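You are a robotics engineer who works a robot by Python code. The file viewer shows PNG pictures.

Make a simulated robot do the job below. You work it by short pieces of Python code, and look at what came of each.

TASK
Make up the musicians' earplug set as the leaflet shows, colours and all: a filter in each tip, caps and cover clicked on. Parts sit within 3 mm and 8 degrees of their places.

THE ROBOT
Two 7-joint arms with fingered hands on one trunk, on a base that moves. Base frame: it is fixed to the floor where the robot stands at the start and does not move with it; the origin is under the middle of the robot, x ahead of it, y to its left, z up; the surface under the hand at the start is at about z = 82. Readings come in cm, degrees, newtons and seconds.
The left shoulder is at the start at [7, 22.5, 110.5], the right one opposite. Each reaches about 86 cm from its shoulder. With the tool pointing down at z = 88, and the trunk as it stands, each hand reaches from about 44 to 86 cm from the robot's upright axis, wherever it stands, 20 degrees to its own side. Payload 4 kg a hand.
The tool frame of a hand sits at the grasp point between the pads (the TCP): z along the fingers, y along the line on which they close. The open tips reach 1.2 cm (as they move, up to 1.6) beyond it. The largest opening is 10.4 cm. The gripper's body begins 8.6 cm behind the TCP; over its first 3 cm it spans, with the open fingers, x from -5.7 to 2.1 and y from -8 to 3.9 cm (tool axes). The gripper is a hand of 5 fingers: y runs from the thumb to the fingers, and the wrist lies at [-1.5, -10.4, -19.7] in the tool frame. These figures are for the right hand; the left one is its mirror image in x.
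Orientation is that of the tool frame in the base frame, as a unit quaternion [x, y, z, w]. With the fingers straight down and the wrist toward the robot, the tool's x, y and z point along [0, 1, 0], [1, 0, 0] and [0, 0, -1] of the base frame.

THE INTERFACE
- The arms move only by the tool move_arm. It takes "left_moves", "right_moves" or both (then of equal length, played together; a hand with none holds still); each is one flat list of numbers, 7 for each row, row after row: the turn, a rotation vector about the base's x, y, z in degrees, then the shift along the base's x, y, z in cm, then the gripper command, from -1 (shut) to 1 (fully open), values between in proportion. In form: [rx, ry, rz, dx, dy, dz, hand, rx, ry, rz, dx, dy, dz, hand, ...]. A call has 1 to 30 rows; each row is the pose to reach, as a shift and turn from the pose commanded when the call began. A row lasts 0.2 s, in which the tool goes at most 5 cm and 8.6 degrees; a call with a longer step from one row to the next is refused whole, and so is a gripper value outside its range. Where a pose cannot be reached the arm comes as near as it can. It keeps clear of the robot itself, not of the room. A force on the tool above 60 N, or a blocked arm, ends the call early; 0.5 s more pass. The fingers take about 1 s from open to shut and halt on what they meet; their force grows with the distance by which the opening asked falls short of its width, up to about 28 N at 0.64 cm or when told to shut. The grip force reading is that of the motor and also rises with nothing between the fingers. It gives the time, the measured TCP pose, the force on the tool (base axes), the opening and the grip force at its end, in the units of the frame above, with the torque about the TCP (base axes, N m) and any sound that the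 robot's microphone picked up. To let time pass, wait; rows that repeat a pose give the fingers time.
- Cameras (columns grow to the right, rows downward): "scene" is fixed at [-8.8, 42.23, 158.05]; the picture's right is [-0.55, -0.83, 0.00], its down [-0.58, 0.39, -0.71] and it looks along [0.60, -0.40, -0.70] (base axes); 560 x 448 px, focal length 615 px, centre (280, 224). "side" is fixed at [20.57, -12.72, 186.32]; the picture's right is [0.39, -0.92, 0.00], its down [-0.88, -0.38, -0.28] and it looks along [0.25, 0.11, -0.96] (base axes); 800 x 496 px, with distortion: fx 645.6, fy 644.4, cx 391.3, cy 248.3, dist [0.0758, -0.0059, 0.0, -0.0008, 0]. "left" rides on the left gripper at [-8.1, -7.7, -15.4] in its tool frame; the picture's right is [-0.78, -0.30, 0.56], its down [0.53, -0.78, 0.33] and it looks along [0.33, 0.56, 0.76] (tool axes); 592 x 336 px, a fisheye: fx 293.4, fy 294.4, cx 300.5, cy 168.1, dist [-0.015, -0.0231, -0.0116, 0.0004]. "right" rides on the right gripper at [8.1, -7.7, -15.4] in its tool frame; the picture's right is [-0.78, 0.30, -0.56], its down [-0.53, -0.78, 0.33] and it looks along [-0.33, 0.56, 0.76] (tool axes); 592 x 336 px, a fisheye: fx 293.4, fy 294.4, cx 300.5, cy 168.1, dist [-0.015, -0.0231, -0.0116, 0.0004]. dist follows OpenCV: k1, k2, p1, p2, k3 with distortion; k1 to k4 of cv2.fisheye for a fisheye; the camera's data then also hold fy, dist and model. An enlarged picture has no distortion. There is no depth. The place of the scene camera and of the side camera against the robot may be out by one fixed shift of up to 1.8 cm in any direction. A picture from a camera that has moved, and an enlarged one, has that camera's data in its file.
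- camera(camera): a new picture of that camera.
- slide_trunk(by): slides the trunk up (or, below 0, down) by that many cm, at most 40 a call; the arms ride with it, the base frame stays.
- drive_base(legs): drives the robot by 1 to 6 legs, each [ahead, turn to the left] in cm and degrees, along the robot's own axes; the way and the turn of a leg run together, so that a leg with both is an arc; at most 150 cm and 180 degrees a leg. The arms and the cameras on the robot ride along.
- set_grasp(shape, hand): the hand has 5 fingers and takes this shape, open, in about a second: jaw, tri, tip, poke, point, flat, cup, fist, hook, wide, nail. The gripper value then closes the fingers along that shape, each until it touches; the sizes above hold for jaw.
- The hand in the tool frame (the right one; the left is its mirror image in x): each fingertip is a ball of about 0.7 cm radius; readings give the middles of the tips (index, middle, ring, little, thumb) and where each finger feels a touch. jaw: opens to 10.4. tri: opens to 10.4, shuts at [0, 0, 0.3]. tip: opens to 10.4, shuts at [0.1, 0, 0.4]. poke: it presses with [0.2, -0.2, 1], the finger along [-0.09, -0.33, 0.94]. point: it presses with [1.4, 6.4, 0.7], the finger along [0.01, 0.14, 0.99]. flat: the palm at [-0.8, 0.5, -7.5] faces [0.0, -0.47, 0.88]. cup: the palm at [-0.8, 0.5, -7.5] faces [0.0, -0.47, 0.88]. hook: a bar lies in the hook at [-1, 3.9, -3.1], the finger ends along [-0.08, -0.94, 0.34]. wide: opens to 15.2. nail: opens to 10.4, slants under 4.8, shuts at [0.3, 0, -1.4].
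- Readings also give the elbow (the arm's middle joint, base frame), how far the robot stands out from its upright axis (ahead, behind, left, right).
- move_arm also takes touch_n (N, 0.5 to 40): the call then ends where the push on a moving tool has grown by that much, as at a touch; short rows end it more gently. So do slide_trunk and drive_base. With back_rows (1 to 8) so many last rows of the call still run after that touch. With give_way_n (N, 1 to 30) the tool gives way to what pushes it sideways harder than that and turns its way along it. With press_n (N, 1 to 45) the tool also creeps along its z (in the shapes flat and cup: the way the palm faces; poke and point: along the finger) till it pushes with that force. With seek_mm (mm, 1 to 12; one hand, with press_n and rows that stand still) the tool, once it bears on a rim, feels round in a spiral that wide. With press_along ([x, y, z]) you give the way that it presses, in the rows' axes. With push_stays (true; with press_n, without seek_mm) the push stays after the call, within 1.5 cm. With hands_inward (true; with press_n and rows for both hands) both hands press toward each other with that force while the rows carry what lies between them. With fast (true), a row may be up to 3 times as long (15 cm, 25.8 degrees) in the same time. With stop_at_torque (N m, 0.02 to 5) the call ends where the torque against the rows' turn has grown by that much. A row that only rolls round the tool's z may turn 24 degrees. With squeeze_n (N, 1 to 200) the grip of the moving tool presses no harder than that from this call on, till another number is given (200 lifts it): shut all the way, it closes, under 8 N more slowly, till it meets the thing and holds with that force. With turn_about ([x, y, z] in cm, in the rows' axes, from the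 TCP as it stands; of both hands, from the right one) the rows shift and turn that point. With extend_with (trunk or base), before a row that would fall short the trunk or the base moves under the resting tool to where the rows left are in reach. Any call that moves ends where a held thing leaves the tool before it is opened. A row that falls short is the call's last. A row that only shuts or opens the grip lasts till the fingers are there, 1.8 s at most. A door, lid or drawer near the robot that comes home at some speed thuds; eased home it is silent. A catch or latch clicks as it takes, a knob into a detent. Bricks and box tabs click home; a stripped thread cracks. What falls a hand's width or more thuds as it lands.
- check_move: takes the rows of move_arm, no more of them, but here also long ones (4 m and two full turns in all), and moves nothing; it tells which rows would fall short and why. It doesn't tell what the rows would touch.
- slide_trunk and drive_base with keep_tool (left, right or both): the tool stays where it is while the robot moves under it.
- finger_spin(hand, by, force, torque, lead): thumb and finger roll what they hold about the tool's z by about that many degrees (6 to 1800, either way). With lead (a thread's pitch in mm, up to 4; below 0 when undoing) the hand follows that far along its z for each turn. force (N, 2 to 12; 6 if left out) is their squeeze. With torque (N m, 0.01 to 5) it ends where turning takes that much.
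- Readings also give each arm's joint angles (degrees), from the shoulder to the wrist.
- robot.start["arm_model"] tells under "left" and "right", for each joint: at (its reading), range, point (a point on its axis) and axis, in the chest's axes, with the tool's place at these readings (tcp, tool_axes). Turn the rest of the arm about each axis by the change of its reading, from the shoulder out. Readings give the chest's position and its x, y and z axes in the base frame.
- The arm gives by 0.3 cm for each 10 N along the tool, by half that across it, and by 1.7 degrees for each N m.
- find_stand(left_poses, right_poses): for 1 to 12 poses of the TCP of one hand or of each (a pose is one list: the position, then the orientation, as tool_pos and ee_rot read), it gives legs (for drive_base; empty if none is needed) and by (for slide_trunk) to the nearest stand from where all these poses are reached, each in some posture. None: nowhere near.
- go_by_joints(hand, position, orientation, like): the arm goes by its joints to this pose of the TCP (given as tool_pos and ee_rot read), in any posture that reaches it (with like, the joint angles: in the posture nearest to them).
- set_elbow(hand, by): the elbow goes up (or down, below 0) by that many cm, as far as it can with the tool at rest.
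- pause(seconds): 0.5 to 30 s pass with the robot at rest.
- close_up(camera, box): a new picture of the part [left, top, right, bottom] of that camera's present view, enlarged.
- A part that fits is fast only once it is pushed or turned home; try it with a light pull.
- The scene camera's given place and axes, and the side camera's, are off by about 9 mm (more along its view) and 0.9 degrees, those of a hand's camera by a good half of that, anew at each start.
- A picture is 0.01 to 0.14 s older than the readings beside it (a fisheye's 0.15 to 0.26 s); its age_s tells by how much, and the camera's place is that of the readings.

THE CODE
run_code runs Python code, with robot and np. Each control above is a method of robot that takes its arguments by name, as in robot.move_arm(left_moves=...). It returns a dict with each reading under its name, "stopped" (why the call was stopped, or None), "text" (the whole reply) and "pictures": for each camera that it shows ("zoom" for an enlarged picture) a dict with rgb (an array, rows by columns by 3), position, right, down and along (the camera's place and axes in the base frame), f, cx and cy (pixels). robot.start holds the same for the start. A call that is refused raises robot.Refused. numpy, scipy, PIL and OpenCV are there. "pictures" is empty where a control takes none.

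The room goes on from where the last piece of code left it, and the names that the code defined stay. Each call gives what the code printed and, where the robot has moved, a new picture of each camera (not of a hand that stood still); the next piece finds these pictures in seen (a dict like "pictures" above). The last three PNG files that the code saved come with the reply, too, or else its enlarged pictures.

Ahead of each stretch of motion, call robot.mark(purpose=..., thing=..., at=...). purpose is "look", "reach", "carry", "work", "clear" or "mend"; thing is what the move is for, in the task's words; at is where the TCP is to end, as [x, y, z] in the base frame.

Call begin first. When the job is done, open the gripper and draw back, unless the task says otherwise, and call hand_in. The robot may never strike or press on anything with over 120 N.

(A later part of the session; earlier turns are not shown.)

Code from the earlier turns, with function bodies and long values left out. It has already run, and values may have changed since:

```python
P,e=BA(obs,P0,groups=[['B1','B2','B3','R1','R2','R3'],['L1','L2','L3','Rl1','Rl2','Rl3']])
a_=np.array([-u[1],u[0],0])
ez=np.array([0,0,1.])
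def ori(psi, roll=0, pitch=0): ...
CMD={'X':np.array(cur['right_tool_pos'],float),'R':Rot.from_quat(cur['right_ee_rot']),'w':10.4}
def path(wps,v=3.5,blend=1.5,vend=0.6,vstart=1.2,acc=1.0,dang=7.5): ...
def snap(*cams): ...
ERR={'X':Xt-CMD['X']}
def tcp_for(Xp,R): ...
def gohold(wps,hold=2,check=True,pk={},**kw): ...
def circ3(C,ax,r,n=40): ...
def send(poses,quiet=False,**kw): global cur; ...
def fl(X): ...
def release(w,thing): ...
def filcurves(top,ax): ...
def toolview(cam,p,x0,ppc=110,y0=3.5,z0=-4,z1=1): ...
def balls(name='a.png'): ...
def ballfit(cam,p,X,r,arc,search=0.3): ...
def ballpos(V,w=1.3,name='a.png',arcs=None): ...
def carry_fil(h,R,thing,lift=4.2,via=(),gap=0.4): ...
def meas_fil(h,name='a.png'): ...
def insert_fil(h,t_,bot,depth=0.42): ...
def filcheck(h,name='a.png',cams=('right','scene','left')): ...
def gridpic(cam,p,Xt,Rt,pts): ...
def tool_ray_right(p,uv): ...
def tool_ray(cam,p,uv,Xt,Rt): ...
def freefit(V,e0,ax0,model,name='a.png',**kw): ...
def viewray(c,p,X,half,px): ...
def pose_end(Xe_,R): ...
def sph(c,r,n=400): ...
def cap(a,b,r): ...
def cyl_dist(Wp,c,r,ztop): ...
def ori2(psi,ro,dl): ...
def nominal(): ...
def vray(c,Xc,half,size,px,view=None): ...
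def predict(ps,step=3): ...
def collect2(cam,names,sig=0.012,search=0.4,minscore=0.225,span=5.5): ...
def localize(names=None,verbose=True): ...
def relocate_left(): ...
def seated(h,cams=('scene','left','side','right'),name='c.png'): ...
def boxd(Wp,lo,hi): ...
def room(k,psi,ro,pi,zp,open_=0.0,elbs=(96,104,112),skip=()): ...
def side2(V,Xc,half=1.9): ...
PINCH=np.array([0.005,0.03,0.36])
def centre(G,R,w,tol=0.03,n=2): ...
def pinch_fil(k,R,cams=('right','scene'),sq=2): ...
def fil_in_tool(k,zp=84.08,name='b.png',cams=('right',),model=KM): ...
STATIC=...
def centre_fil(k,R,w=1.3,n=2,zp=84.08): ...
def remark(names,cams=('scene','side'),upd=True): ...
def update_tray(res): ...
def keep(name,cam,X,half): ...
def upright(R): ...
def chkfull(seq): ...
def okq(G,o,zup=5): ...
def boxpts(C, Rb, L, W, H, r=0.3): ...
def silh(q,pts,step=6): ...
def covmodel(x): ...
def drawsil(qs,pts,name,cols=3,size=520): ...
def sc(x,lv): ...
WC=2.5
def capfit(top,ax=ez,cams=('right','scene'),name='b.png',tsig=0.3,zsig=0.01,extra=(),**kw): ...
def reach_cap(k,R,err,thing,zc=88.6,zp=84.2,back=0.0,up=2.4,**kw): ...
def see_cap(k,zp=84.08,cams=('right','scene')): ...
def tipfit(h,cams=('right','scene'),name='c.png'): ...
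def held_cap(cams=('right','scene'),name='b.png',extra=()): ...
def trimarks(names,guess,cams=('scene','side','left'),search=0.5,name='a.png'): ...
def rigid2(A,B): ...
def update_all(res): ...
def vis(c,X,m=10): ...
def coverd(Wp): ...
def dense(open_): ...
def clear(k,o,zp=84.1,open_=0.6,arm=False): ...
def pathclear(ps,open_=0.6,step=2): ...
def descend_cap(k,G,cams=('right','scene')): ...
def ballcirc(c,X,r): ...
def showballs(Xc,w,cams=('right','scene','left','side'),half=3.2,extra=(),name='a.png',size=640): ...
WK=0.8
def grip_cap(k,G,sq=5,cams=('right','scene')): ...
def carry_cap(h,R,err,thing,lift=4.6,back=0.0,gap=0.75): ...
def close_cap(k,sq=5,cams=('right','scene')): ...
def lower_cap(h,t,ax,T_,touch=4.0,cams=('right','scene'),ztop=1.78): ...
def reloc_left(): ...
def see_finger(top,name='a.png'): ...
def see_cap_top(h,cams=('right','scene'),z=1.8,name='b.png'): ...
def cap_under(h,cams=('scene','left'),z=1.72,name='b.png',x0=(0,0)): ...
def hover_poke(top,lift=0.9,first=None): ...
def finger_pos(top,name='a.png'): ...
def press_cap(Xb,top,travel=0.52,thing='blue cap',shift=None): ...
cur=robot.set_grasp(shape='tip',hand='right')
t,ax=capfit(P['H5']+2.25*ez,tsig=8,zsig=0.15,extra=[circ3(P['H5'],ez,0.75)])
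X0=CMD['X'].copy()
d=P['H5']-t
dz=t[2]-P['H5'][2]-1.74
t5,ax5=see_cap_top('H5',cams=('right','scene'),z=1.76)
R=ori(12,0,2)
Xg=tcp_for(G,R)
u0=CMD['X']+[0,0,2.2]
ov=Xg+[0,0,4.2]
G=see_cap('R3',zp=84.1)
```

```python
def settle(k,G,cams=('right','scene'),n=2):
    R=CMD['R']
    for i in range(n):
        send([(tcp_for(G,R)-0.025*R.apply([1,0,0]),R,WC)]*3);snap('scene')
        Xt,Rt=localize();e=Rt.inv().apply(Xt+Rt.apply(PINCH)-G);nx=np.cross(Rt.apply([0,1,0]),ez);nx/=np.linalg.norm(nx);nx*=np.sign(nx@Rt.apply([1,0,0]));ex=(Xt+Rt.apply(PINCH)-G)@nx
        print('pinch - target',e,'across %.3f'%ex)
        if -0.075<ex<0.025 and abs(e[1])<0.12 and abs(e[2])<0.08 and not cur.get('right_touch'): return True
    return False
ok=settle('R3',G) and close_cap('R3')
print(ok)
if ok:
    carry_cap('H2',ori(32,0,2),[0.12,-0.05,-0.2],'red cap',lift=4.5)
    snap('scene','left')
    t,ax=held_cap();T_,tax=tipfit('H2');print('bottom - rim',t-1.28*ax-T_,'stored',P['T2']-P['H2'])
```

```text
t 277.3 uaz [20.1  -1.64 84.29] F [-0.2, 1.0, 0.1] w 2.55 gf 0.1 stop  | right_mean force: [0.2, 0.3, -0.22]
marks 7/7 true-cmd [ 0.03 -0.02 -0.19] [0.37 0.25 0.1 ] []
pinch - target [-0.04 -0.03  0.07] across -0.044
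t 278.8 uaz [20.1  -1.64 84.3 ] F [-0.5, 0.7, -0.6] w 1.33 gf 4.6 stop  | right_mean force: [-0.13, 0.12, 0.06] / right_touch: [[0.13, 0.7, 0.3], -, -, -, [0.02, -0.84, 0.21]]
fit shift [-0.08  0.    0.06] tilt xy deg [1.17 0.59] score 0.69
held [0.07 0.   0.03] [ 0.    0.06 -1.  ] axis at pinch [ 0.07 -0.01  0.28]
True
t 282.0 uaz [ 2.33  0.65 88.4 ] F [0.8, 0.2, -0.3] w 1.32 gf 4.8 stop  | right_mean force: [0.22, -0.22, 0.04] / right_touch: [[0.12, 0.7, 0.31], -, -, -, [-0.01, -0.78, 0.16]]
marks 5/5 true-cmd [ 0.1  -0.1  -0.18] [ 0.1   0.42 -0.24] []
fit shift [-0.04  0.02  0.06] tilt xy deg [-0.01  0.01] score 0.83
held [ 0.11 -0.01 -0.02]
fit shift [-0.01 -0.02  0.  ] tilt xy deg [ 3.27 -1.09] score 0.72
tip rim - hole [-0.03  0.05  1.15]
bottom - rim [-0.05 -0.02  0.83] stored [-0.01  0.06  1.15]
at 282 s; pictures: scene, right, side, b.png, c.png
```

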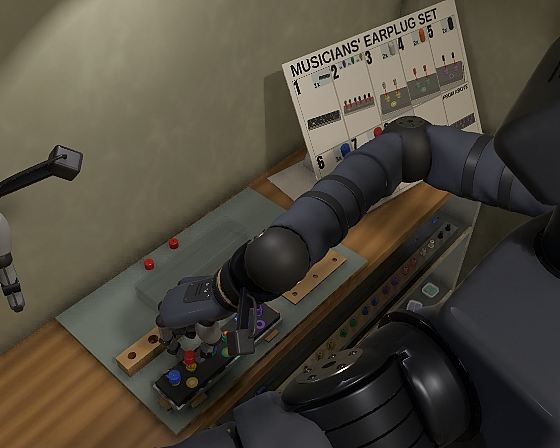

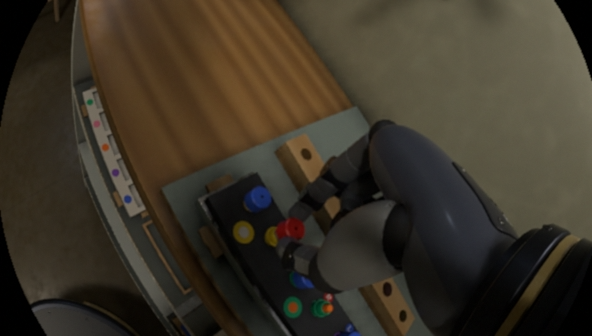

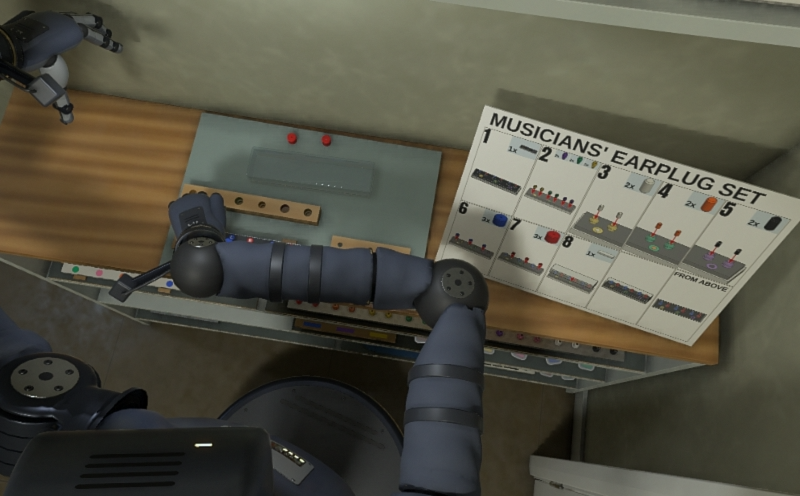

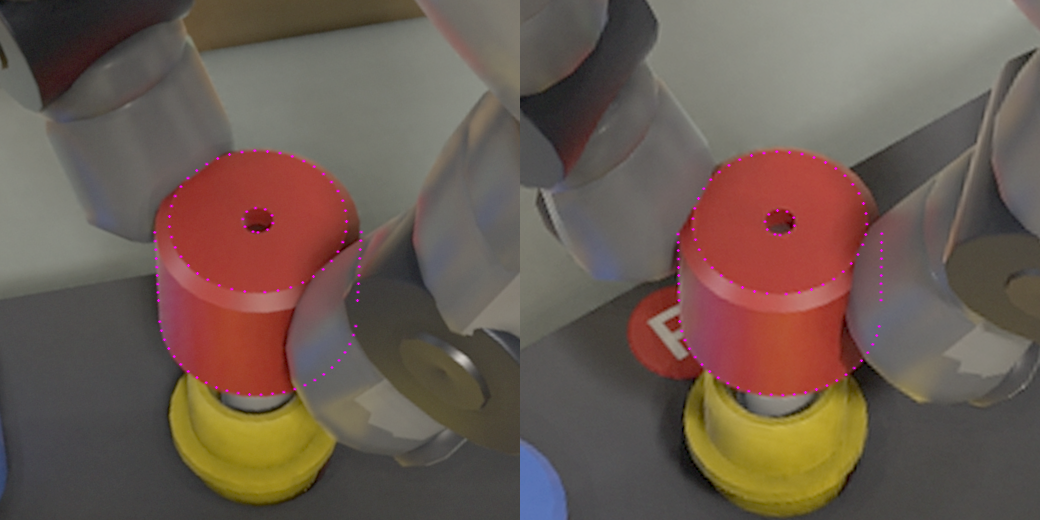

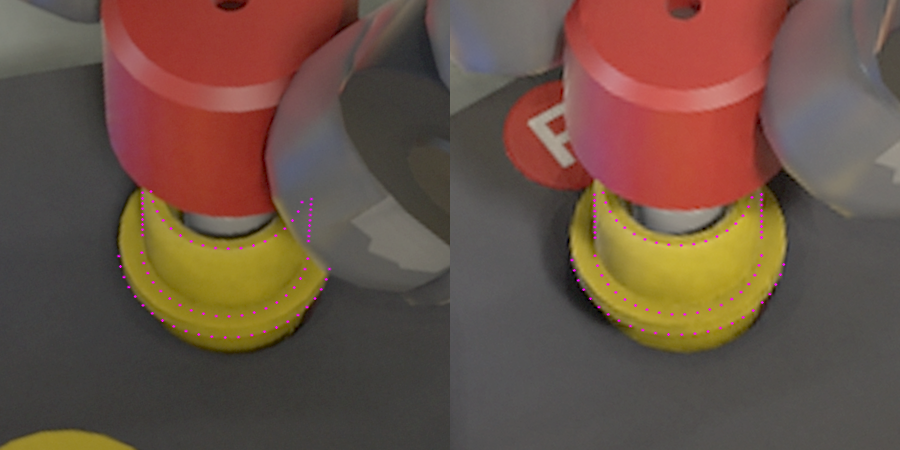

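```python
def seat_cap(h,t,ax,T_,ztop=1.40,sq=6,cams=('right','scene')):
    R=CMD['R'];bot=t-1.28*ax;d=T_-(bot+0.15*(t-bot));d[2]=0;X0=CMD['X'].copy();dz=bot[2]-T_[2]
    d2=P[h]-(bot+t)/2;d2[2]=0;z1=t[2]-(P[h][2]+1.9);zend=t[2]-(P[h][2]+ztop)
    zs=[0.08,dz*0.55,dz-0.05];ps=[(X0+d-[0,0,z],R,WK) for z in zs]
    for s in (0.35,0.7,1): ps.append((X0+d+(d2-d)*(s-0.35)/0.65-[0,0,zs[-1]+(z1-zs[-1])*s],R,WK))
    for s in (0.35,0.7,1,1,1,1): ps.append((X0+d2-[0,0,z1+(zend-z1)*s],R,WK))
    robot.mark(purpose='work',thing='red cap',at=fl(ps[-1][0]))
    r=send(ps,touch_n=8,squeeze_n=sq)
    if r['stopped']: CMD['X'][:2]=(X0+d2)[:2]
    localize();snap('scene');t,ax=held_cap(cams);print('top - hole',t-P[h],'bot - hole',t-1.28*ax-P[h]);return t,ax,r.get('heard')
P['T2']=T_.copy()
t,ax,hd=seat_cap('H2',t,ax,T_)
```

```text
t 284.6 uaz [ 2.29  0.65 86.71] F [-1.0, -0.6, 4.5] w 1.36 gf 6.2 stop  | right_mean force: [0.05, -0.32, 4.32] / right_touch: [[0.02, 0.72, 0.31], -, -, -, [-0.09, -0.8, 0.22]] / heard: snap
marks 5/5 true-cmd [ 0.04 -0.09  0.04] [ 0.21  0.34 -0.28] []
fit shift [-0.02 -0.02  0.18] tilt xy deg [-0.85 -1.35] score 0.79
held [ 0.11 -0.03 -0.21]
top - hole [-0.07 -0.02  1.8 ] bot - hole [-0.05  0.01  0.52]
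at 285 s; pictures: scene, right, side, b.png
```

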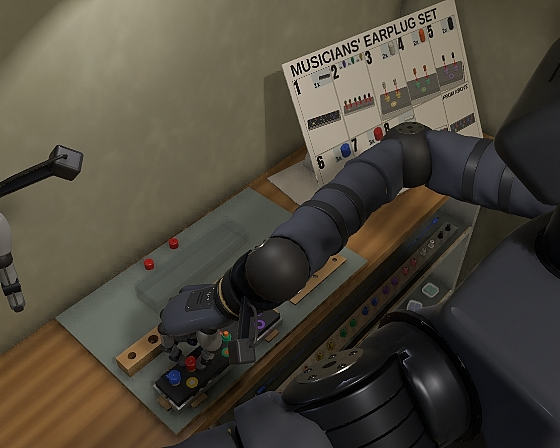

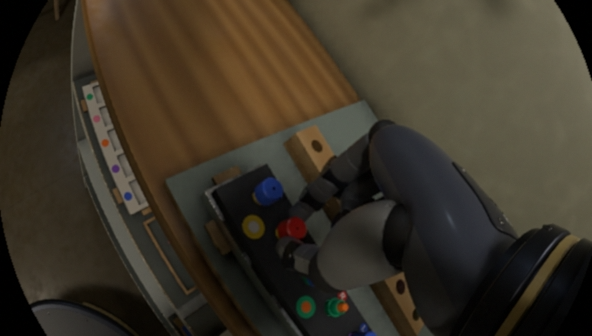

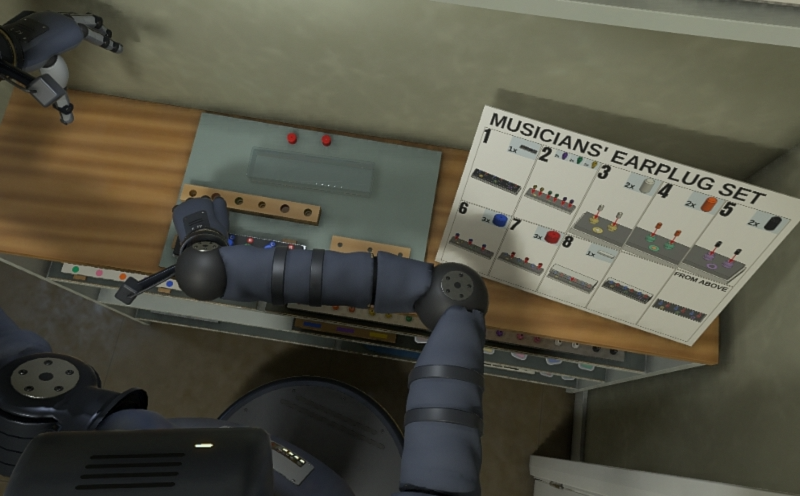

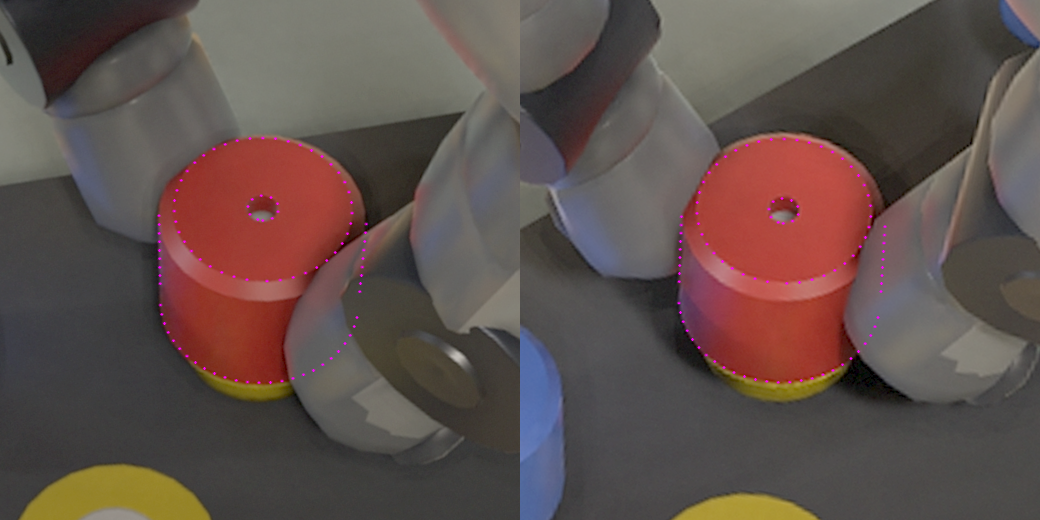

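```python
def let_go(thing,rise=0.25):
    X0=CMD['X'].copy();R=CMD['R'];robot.mark(purpose='clear',thing=thing,at=fl(X0+[0,0,rise]))
    send([(X0+[0,0,rise],R,WK),(X0+[0,0,rise],R,2.4)],quiet=True)
def to_wallcap(k,o,err):
    R=ori(*o);ERR['X']=np.array(err,float);G=P[k].copy();G[2]=84.1;Xg=tcp_for(G,R)
    u0=CMD['X']+[0,0,2.5];hov=Xg+[0,0,1.9];ov=Xg+[0,0,5.0]-0.8*a_
    wps=[(u0,CMD['R'],2.4,1.5),(ov,R,WC),(hov,R,WC,1.2)];pk=dict(vstart=0.7,vend=0.35,acc=0.7,blend=1.3)
    pathclear(path(wps,**pk),step=3)
    robot.mark(purpose='reach',thing='red cap',at=fl(Xg))
    gohold(wps,hold=3,pk=pk);snap('scene','left')
    return see_cap(k,zp=84.1)
let_go('red cap')
G=to_wallcap('R1',(90,26,2),[0.05,-0.06,-0.18])
t,ax=see_cap_top('H2',cams=('scene','left','side'),z=1.76,name='c.png')
```

```text
0 wall 19.0 cover 9.4 low 86.6 leaf 32.8 fore 15.2 elbz 104 e 0.0
3 wall 14.8 cover 6.5 low 88.1 leaf 29.4 fore 15.5 elbz 106 e 0.0
6 wall 8.7 cover 2.0 low 88.1 leaf 22.2 fore 14.3 elbz 108 e 0.0
9 wall 3.3 cover 2.1 low 88.3 leaf 15.9 fore 10.4 elbz 107 e 0.0
12 wall 1.4 cover 2.1 low 85.9 leaf 14.1 fore 8.5 elbz 105 e 0.0
13 wall 1.3 cover 1.8 low 85.2 leaf 14.0 fore 8.2 elbz 104 e 0.0
t 289.8 uaz [11.51 20.97 86.25] F [0.2, 1.2, 0.3] w 2.46 gf 0.2 stop  | right_mean force: [-0.15, 0.03, 0.44]
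marks 6/6 true-cmd [ 0.04 -0.08 -0.2 ] [-0.14  0.36 -0.38] []
fit shift [ 0. -0. -0.] tilt xy deg [-0.03 -0.  ] score 0.84
pinch - target (tool) [-0.79  0.04 -1.7 ] base [-0.02 -0.02  1.88]
fit shift [-0.02  0.04  0.02] tilt xy deg [ 0.08 -0.07] score 0.88
H2 top - hole [-0.02  0.04  1.78] lean 0.1
at 290 s; pictures: scene, right, side, b.png, c.png
```

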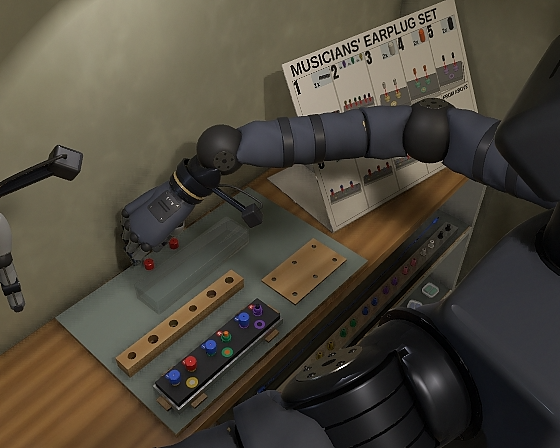

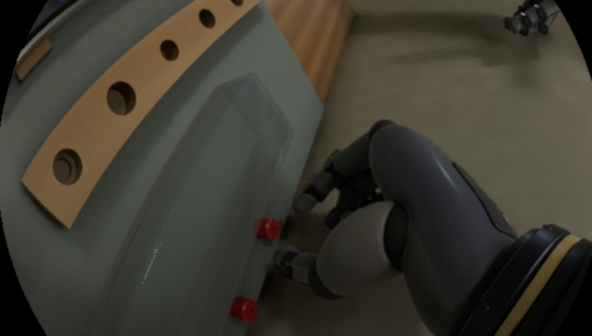

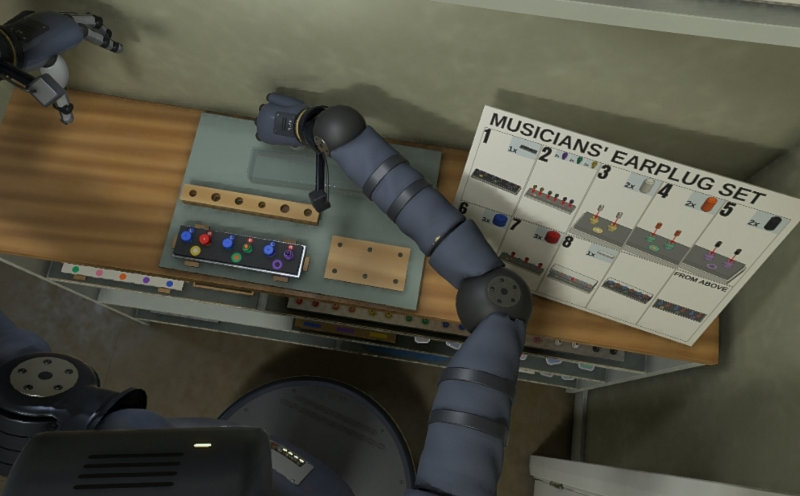

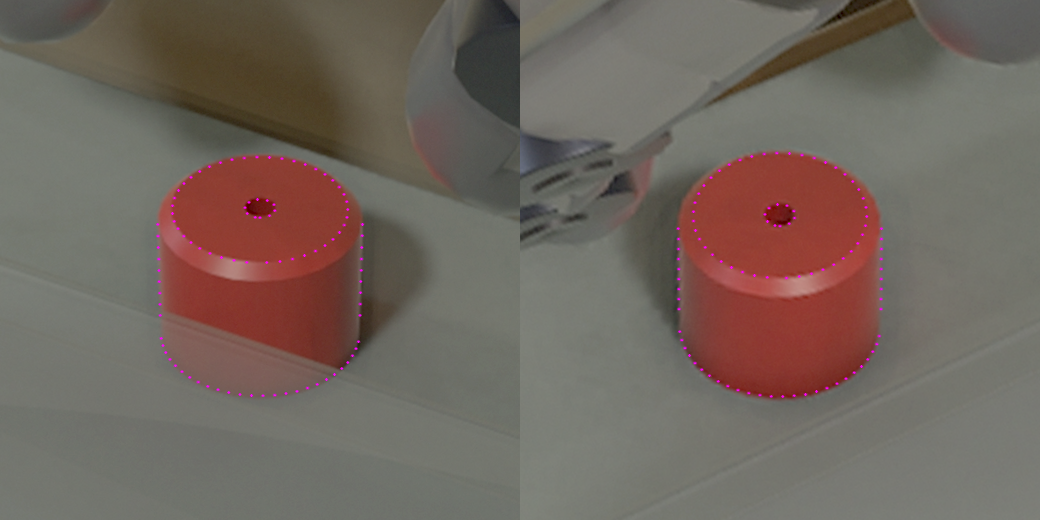

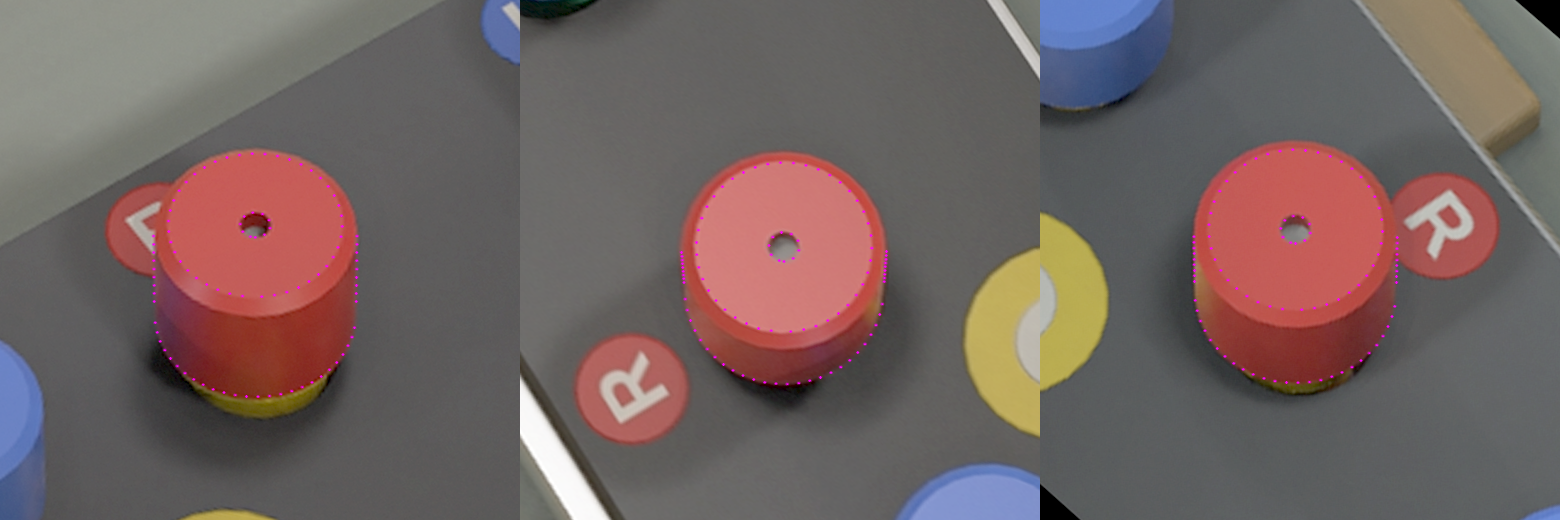

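```python
def across(G):
    Xt,Rt=ERR['T'];e=Rt.inv().apply(Xt+Rt.apply(PINCH)-G);nx=np.cross(Rt.apply([0,1,0]),ez);nx/=np.linalg.norm(nx);nx*=np.sign(nx@Rt.apply([1,0,0]));ex=(Xt+Rt.apply(PINCH)-G)@nx
    dz=(Xt+Rt.apply(PINCH)-G)[2];print('across %.3f along %.3f dz %.3f'%(ex,e[1],dz))
    return -0.06<ex<0.02 and abs(e[1])<0.12 and -0.06<dz<0.06 and not cur.get('right_touch')
def take_wallcap(k,G):
    R=CMD['R'];Xg=tcp_for(G,R)-0.025*R.apply([1,0,0])+np.array([-0.03,-0.02,0])
    gohold([(Xg+[0,0,0.8],R,WC,0.8),(Xg,R,WC,0.6)],hold=3,pk=dict(vstart=0.5,vend=0.3,acc=0.7,blend=0.4),touch_n=4)
    if cur['stopped']: return False
    localize()
    if not across(G) and not settle(k,G): return False
    return close_cap(k)
ok=take_wallcap('R1',G);print(ok)
if ok:
    carry_cap('H4',ori(38,26,2),[0.11,-0.06,-0.16],'red cap',back=0.4)
    snap('scene','left')
    t,ax=held_cap();T_,tax=tipfit('H4');print('bottom - rim',t-1.28*ax-T_,'stored',P['T4']-P['H4'])
```

```text
t 291.4 uaz [11.66 21.1  84.33] F [0.9, 0.6, 0.0] w 2.46 gf 0.1 stop  | right_mean force: [0.2, -0.32, 0.02]
marks 5/5 true-cmd [ 0.15 -0.19 -0.12] [-0.18  0.3  -0.43] []
across -0.064 along -0.152 dz 0.087
t 292.0 uaz [11.58 21.04 84.38] F [-0.7, -0.2, 0.0] w 2.47 gf 0.2 stop  | right_mean force: [-0.09, -0.11, -0.16]
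marks 5/5 true-cmd [ 0.08 -0.19 -0.17] [-0.19  0.38 -0.4 ] []
pinch - target [0.06 0.02 0.01] across 0.046
t 292.7 uaz [11.58 21.04 84.38] F [-0.6, 0.3, -0.2] w 2.47 gf 0.1 stop  | right_mean force: [0.05, 0.25, 0.05]
marks 5/5 true-cmd [ 0.   -0.18 -0.21] [-0.2   0.39 -0.38] []
pinch - target [0.06 0.02 0.01] across 0.052
False
at 293 s; pictures: scene, right, side, 2618_zoom.png, 2622_zoom.png, 2623_zoom.png
```

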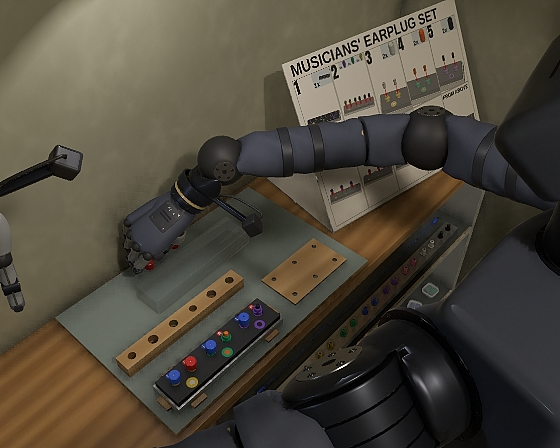

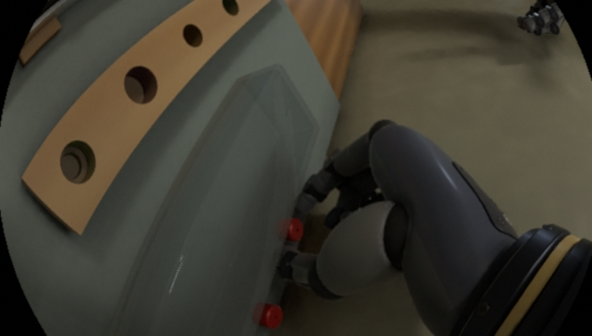

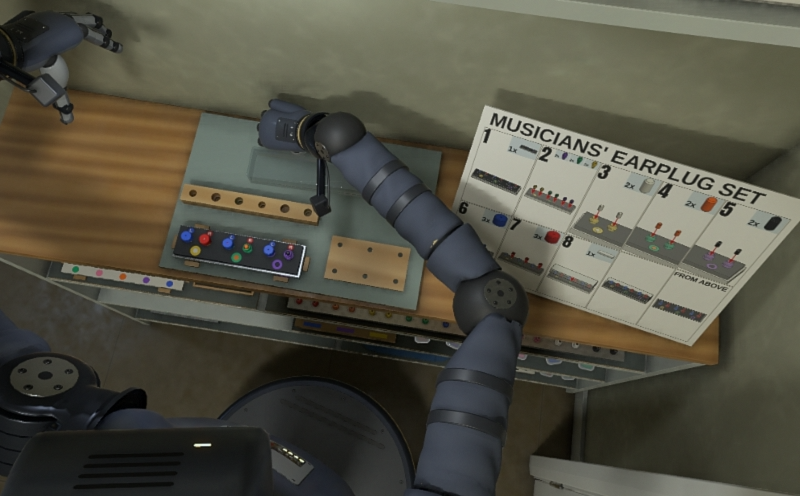

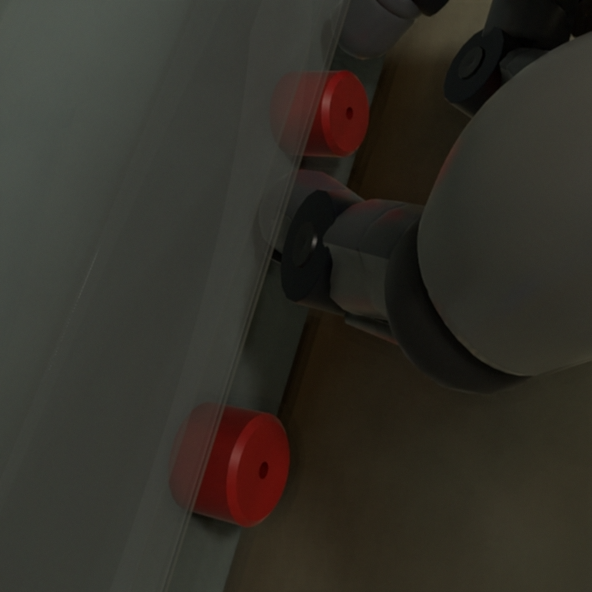

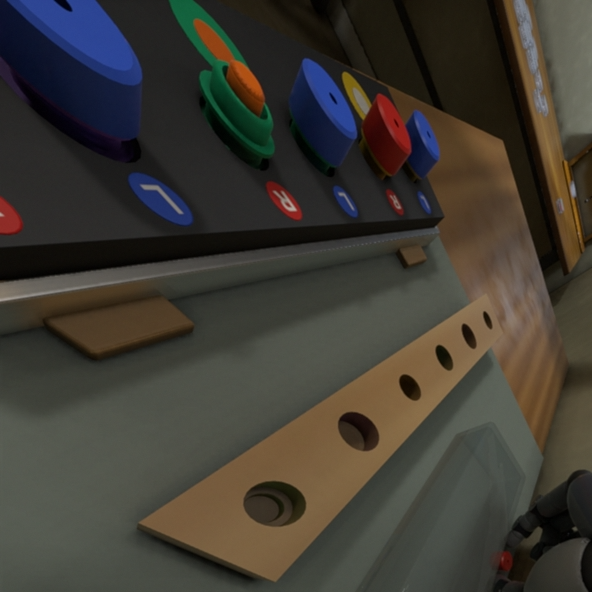

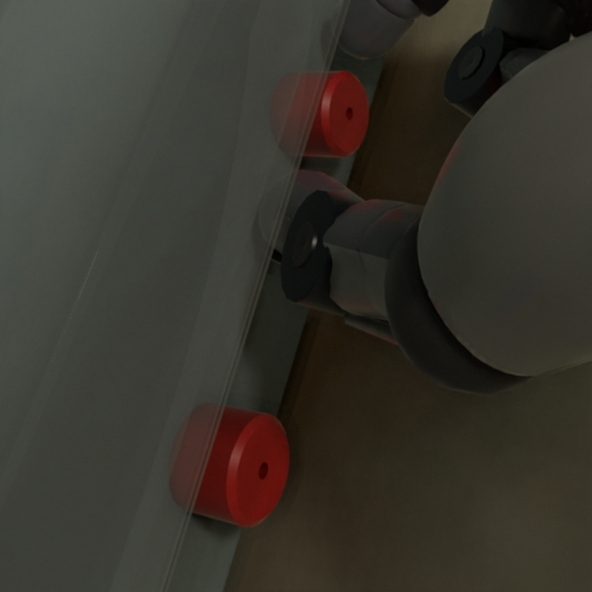

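```python
ok=settle('R1',G,n=1) and close_cap('R1');print(ok)
if ok:
    carry_cap('H4',ori(38,26,2),[0.11,-0.06,-0.16],'red cap',back=0.4)
    snap('scene','left')
    t,ax=held_cap();T_,tax=tipfit('H4');print('bottom - rim',t-1.28*ax-T_,'stored',P['T4']-P['H4'])
```

```text
t 293.6 uaz [11.61 21.01 84.4 ] F [0.2, 0.0, 0.3] w 2.47 gf 0.0 stop  | right_mean force: [0.12, 0.21, 0.27]
marks 5/5 true-cmd [ 0.03 -0.22 -0.17] [-0.17  0.32 -0.42] []
pinch - target [-0.06 -0.04 -0.03] across -0.039
t 295.1 uaz [11.57 21.02 84.37] F [0.3, 0.6, -0.5] w 1.21 gf 4.9 stop  | right_mean force: [-0.2, -0.33, 0.17] / right_touch: [[-0.14, 0.67, 0.43], -, -, -, [-0.01, -0.91, 0.3]]
fit shift [ 0.02 -0.01  0.  ] tilt xy deg [-0.46 -0.07] score 0.58
held [-0.04  0.06  0.22] [-0.43  0.03 -0.9 ] axis at pinch [0.07 0.05 0.44]
True
t 298.5 uaz [ 8.77  0.46 88.6 ] F [-0.1, 0.1, 0.4] w 1.2 gf 4.9 stop  | right_mean force: [0.16, 0.2, 0.18] / right_touch: [[0.0, 0.69, 0.43], -, -, -, [-0.06, -0.83, 0.27]]
marks 7/7 true-cmd [ 0.18 -0.12 -0.08] [-0.11  0.44 -0.1 ] []
fit shift [-0.06  0.    0.01] tilt xy deg [1.61 1.54] score 0.69
held [0.   0.03 0.19]
fit shift [ 0.   -0.02 -0.  ] tilt xy deg [1.37 1.05] score 0.70
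tip rim - hole [-0.04  0.02  1.2 ]
bottom - rim [-0.02 -0.07  0.84] stored [-0.04  0.03  1.2 ]
at 299 s; pictures: scene, right, side, b.png, c.png
```

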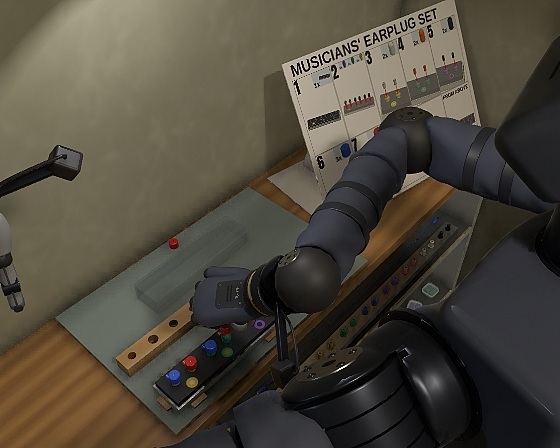

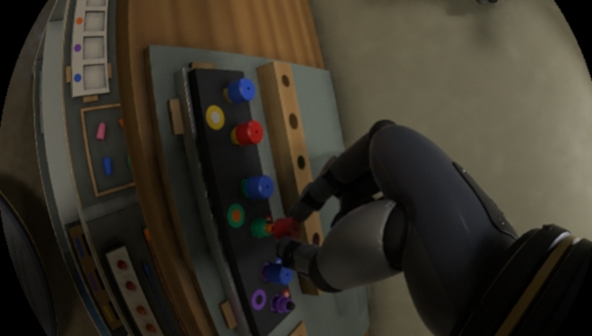

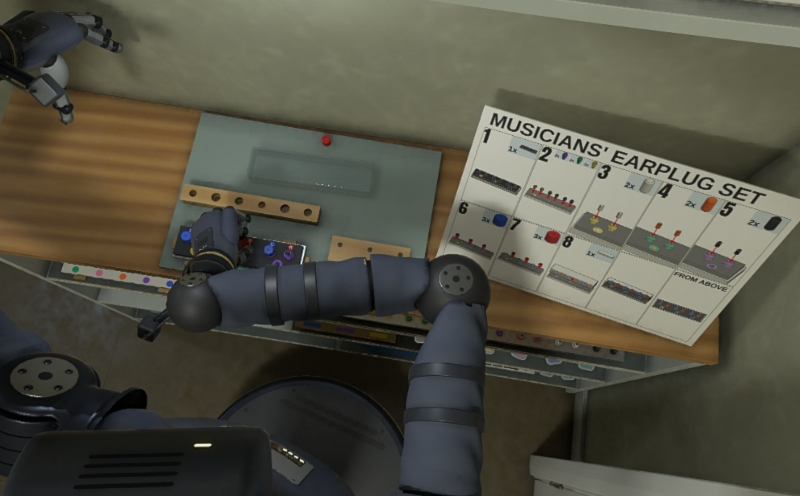

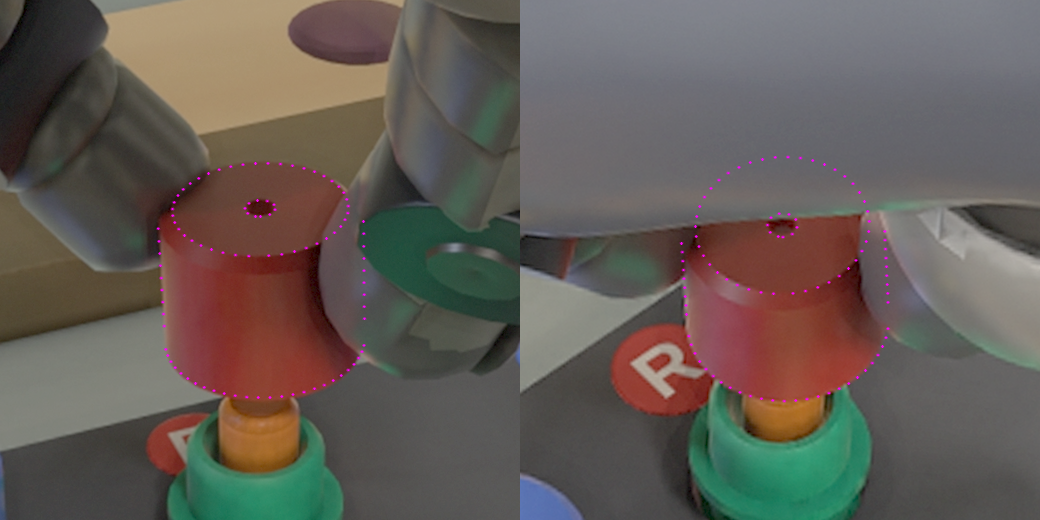

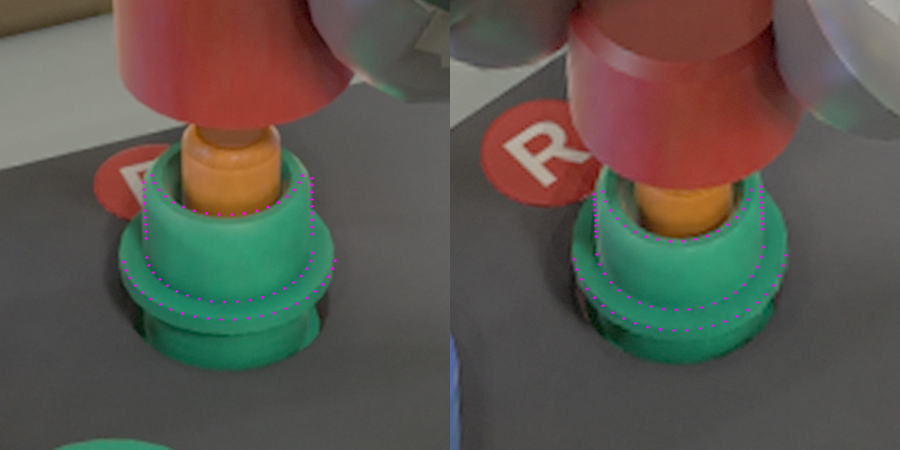

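```python
P['T4']=T_.copy()
t,ax,hd=seat_cap('H4',t,ax,T_,ztop=1.40,sq=6)
```

```text
t 301.1 uaz [ 8.55  0.29 86.79] F [0.6, 0.0, 4.5] w 1.23 gf 5.6 stop  | right_mean force: [0.36, -0.11, 4.46] / right_touch: [[0.05, 0.7, 0.28], -, -, -, [-0.05, -0.84, 0.29]] / heard: snap
marks 6/6 true-cmd [ 0.09  0.01 -0.01] [ 0.01  0.42 -0.05] []
fit shift [ 0.04 -0.02  0.23] tilt xy deg [0.44 2.15] score 0.61
held [-0.14  0.05  0.  ]
top - hole [-0.04  0.12  1.69] bot - hole [-0.05  0.07  0.41]
at 301 s; pictures: scene, right, side, b.png
```

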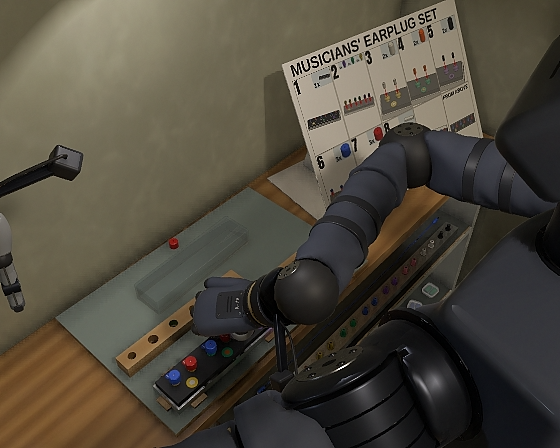

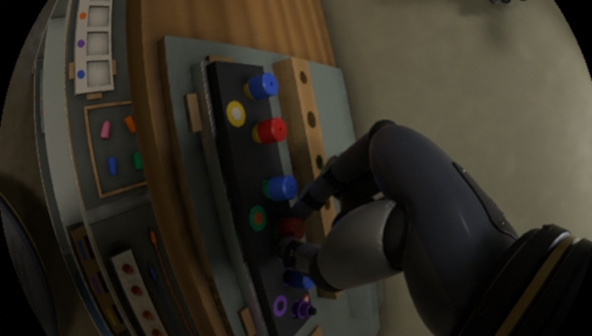

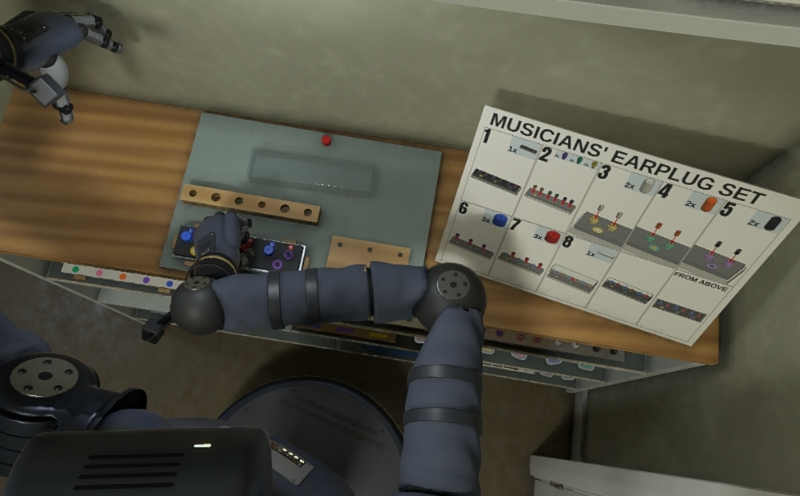

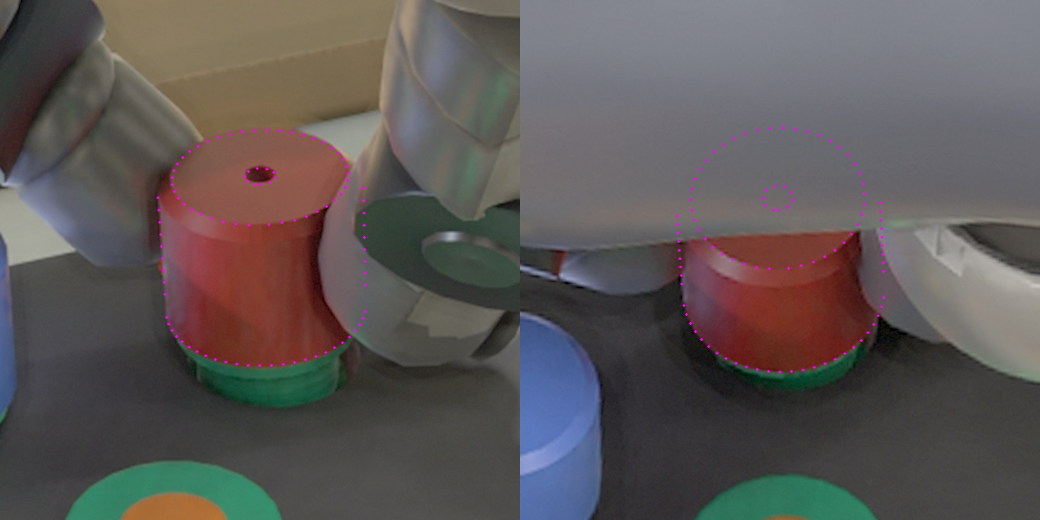

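```python
let_go('red cap')
G=to_wallcap('R2',(90,29,2),[0.03,-0.09,-0.18])
t,ax=see_cap_top('H4',cams=('scene','left','side'),z=1.76,name='c.png')
```

```text
0 wall 20.9 cover 9.4 low 86.7 leaf 28.7 fore 15.3 elbz 104 e 0.0
3 wall 17.0 cover 6.4 low 88.3 leaf 26.4 fore 15.2 elbz 106 e 0.0
6 wall 9.3 cover 2.0 low 88.3 leaf 19.4 fore 14.2 elbz 107 e 0.0
9 wall 3.0 cover 2.4 low 88.3 leaf 10.4 fore 7.9 elbz 106 e 0.0
12 wall 1.2 cover 2.3 low 85.8 leaf 8.4 fore 5.4 elbz 104 e 0.0
13 wall 1.0 cover 2.1 low 85.2 leaf 8.3 fore 5.1 elbz 104 e 0.0
t 306.1 uaz [17.39 21.6  86.19] F [0.0, -0.2, -0.1] w 2.42 gf 0.2 stop  | right_mean force: [0.01, 0.0, 0.05]
marks 3/3 true-cmd [ 0.05 -0.09 -0.26] [-0.12  0.18 -0.26] []
fit shift [-0.  0.  0.] tilt xy deg [-0.12 -0.05] score 0.84
pinch - target (tool) [-0.89  0.05 -1.58] base [ 0.02 -0.    1.82]
fit shift [-0.05  0.    0.02] tilt xy deg [ 0.09 -0.07] score 0.90
H4 top - hole [-0.05  0.    1.78] lean 0.1
at 306 s; pictures: scene, right, side, b.png, c.png
```

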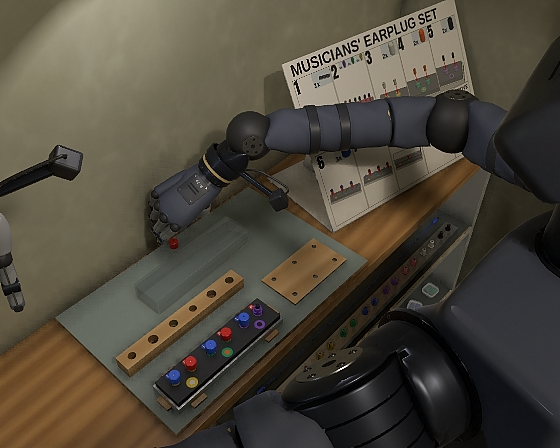

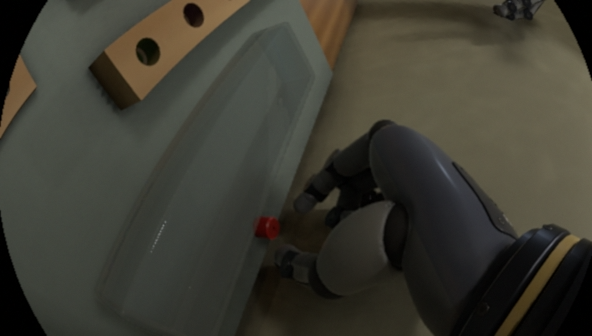

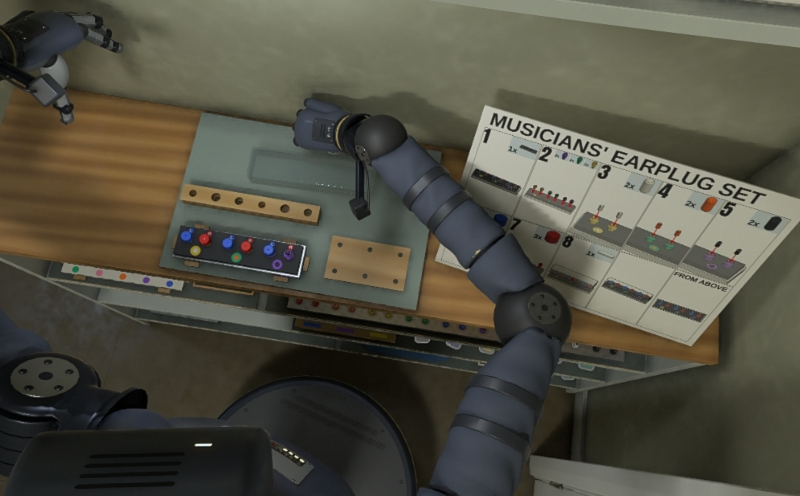

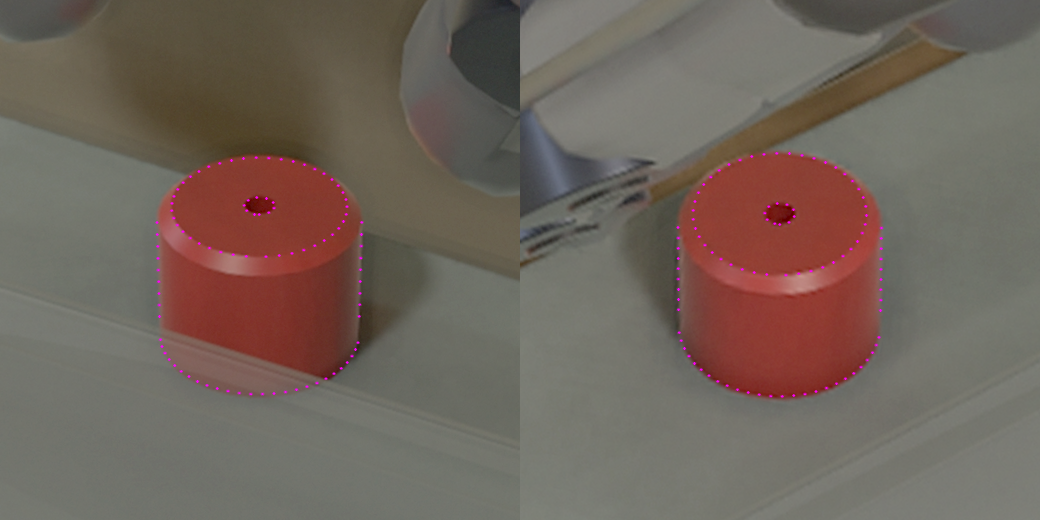

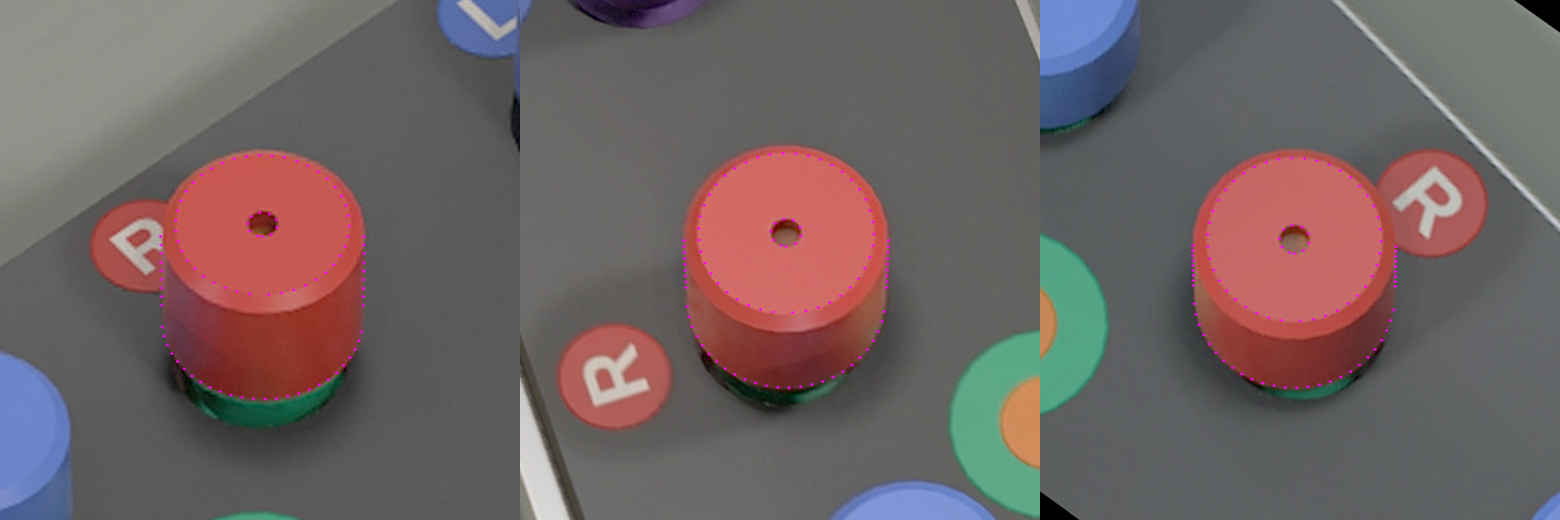

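```python
snap('scene','side');reloc_left()
for c in ('scene','side','left'):
    for nm,X in (('L',P['H1']-0.3*a_-0.6*ez),('R',P['H6']-0.3*a_-0.6*ez)):
        if vis(c,X): keep('tray%s_%s'%(nm,c),c,X,3.8)
res=remark(['L1','Rl1','C1','L2','Rl2','C2','L3','Rl3','C3']);TRAY_RES=res
def take_wallcap(k,G):
    R=CMD['R'];Xg=tcp_for(G,R)-0.015*R.apply([1,0,0])+np.array([-0.07,0.03,-0.03])
    gohold([(Xg+[0,0,0.8],R,WC,0.8),(Xg,R,WC,0.6)],hold=3,pk=dict(vstart=0.5,vend=0.3,acc=0.7,blend=0.4),touch_n=4)
    if cur['stopped']: return False
    localize()
    if not across(G) and not settle(k,G): return False
    return close_cap(k)
ok=take_wallcap('R2',G);print(ok)
```

```text
left marks 9 9 0.009
C1 [[0.006, -0.01], [-0.008, -0.002]]
C2 [[-0.002, -0.008], [-0.008, -0.004]]
Rl3 [[0.014, -0.002], [0.004, 0.004]]
C3 [[-0.002, -0.016], [-0.004, 0.0]]
L1 [[-0.01, -0.004]]
Rl1 [[-0.01, -0.004]]
L2 [[-0.004, -0.002]]
Rl2 [[0.004, -0.004]]
t 307.6 uaz [17.29 21.55 84.49] F [0.1, -0.1, 0.1] w 2.42 gf 0.0 stop  | right_mean force: [-0.03, 0.21, -0.3]
marks 2/2 true-cmd [ 0.02 -0.1  -0.2 ] [ 0.2   0.36 -0.3 ] []
across 0.076 along 0.048 dz 0.042
t 308.3 uaz [17.37 21.65 84.37] F [0.3, -0.3, -0.4] w 2.42 gf 0.1 stop  | right_mean force: [0.1, 0.29, -0.1]
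marks 2/2 true-cmd [ 0.03 -0.13 -0.17] [ 0.16  0.34 -0.32] []
pinch - target [-0.04 -0.04 -0.02] across -0.025
t 309.6 uaz [17.36 21.64 84.38] F [0.0, 0.0, 0.0] w 1.22 gf 4.7 stop  | right_mean force: [0.03, 0.01, 0.14] / right_touch: [[0.01, 0.82, 0.44], -, -, -, [-0.05, -0.81, 0.35]]
fit shift [ 0.02 -0.01  0.05] tilt xy deg [-0.59 -0.29] score 0.48
held [-0.09  0.05  0.18] [-0.47  0.03 -0.88] axis at pinch [0.03 0.04 0.4 ]
True
at 310 s; pictures: scene, right, side, b.png
```

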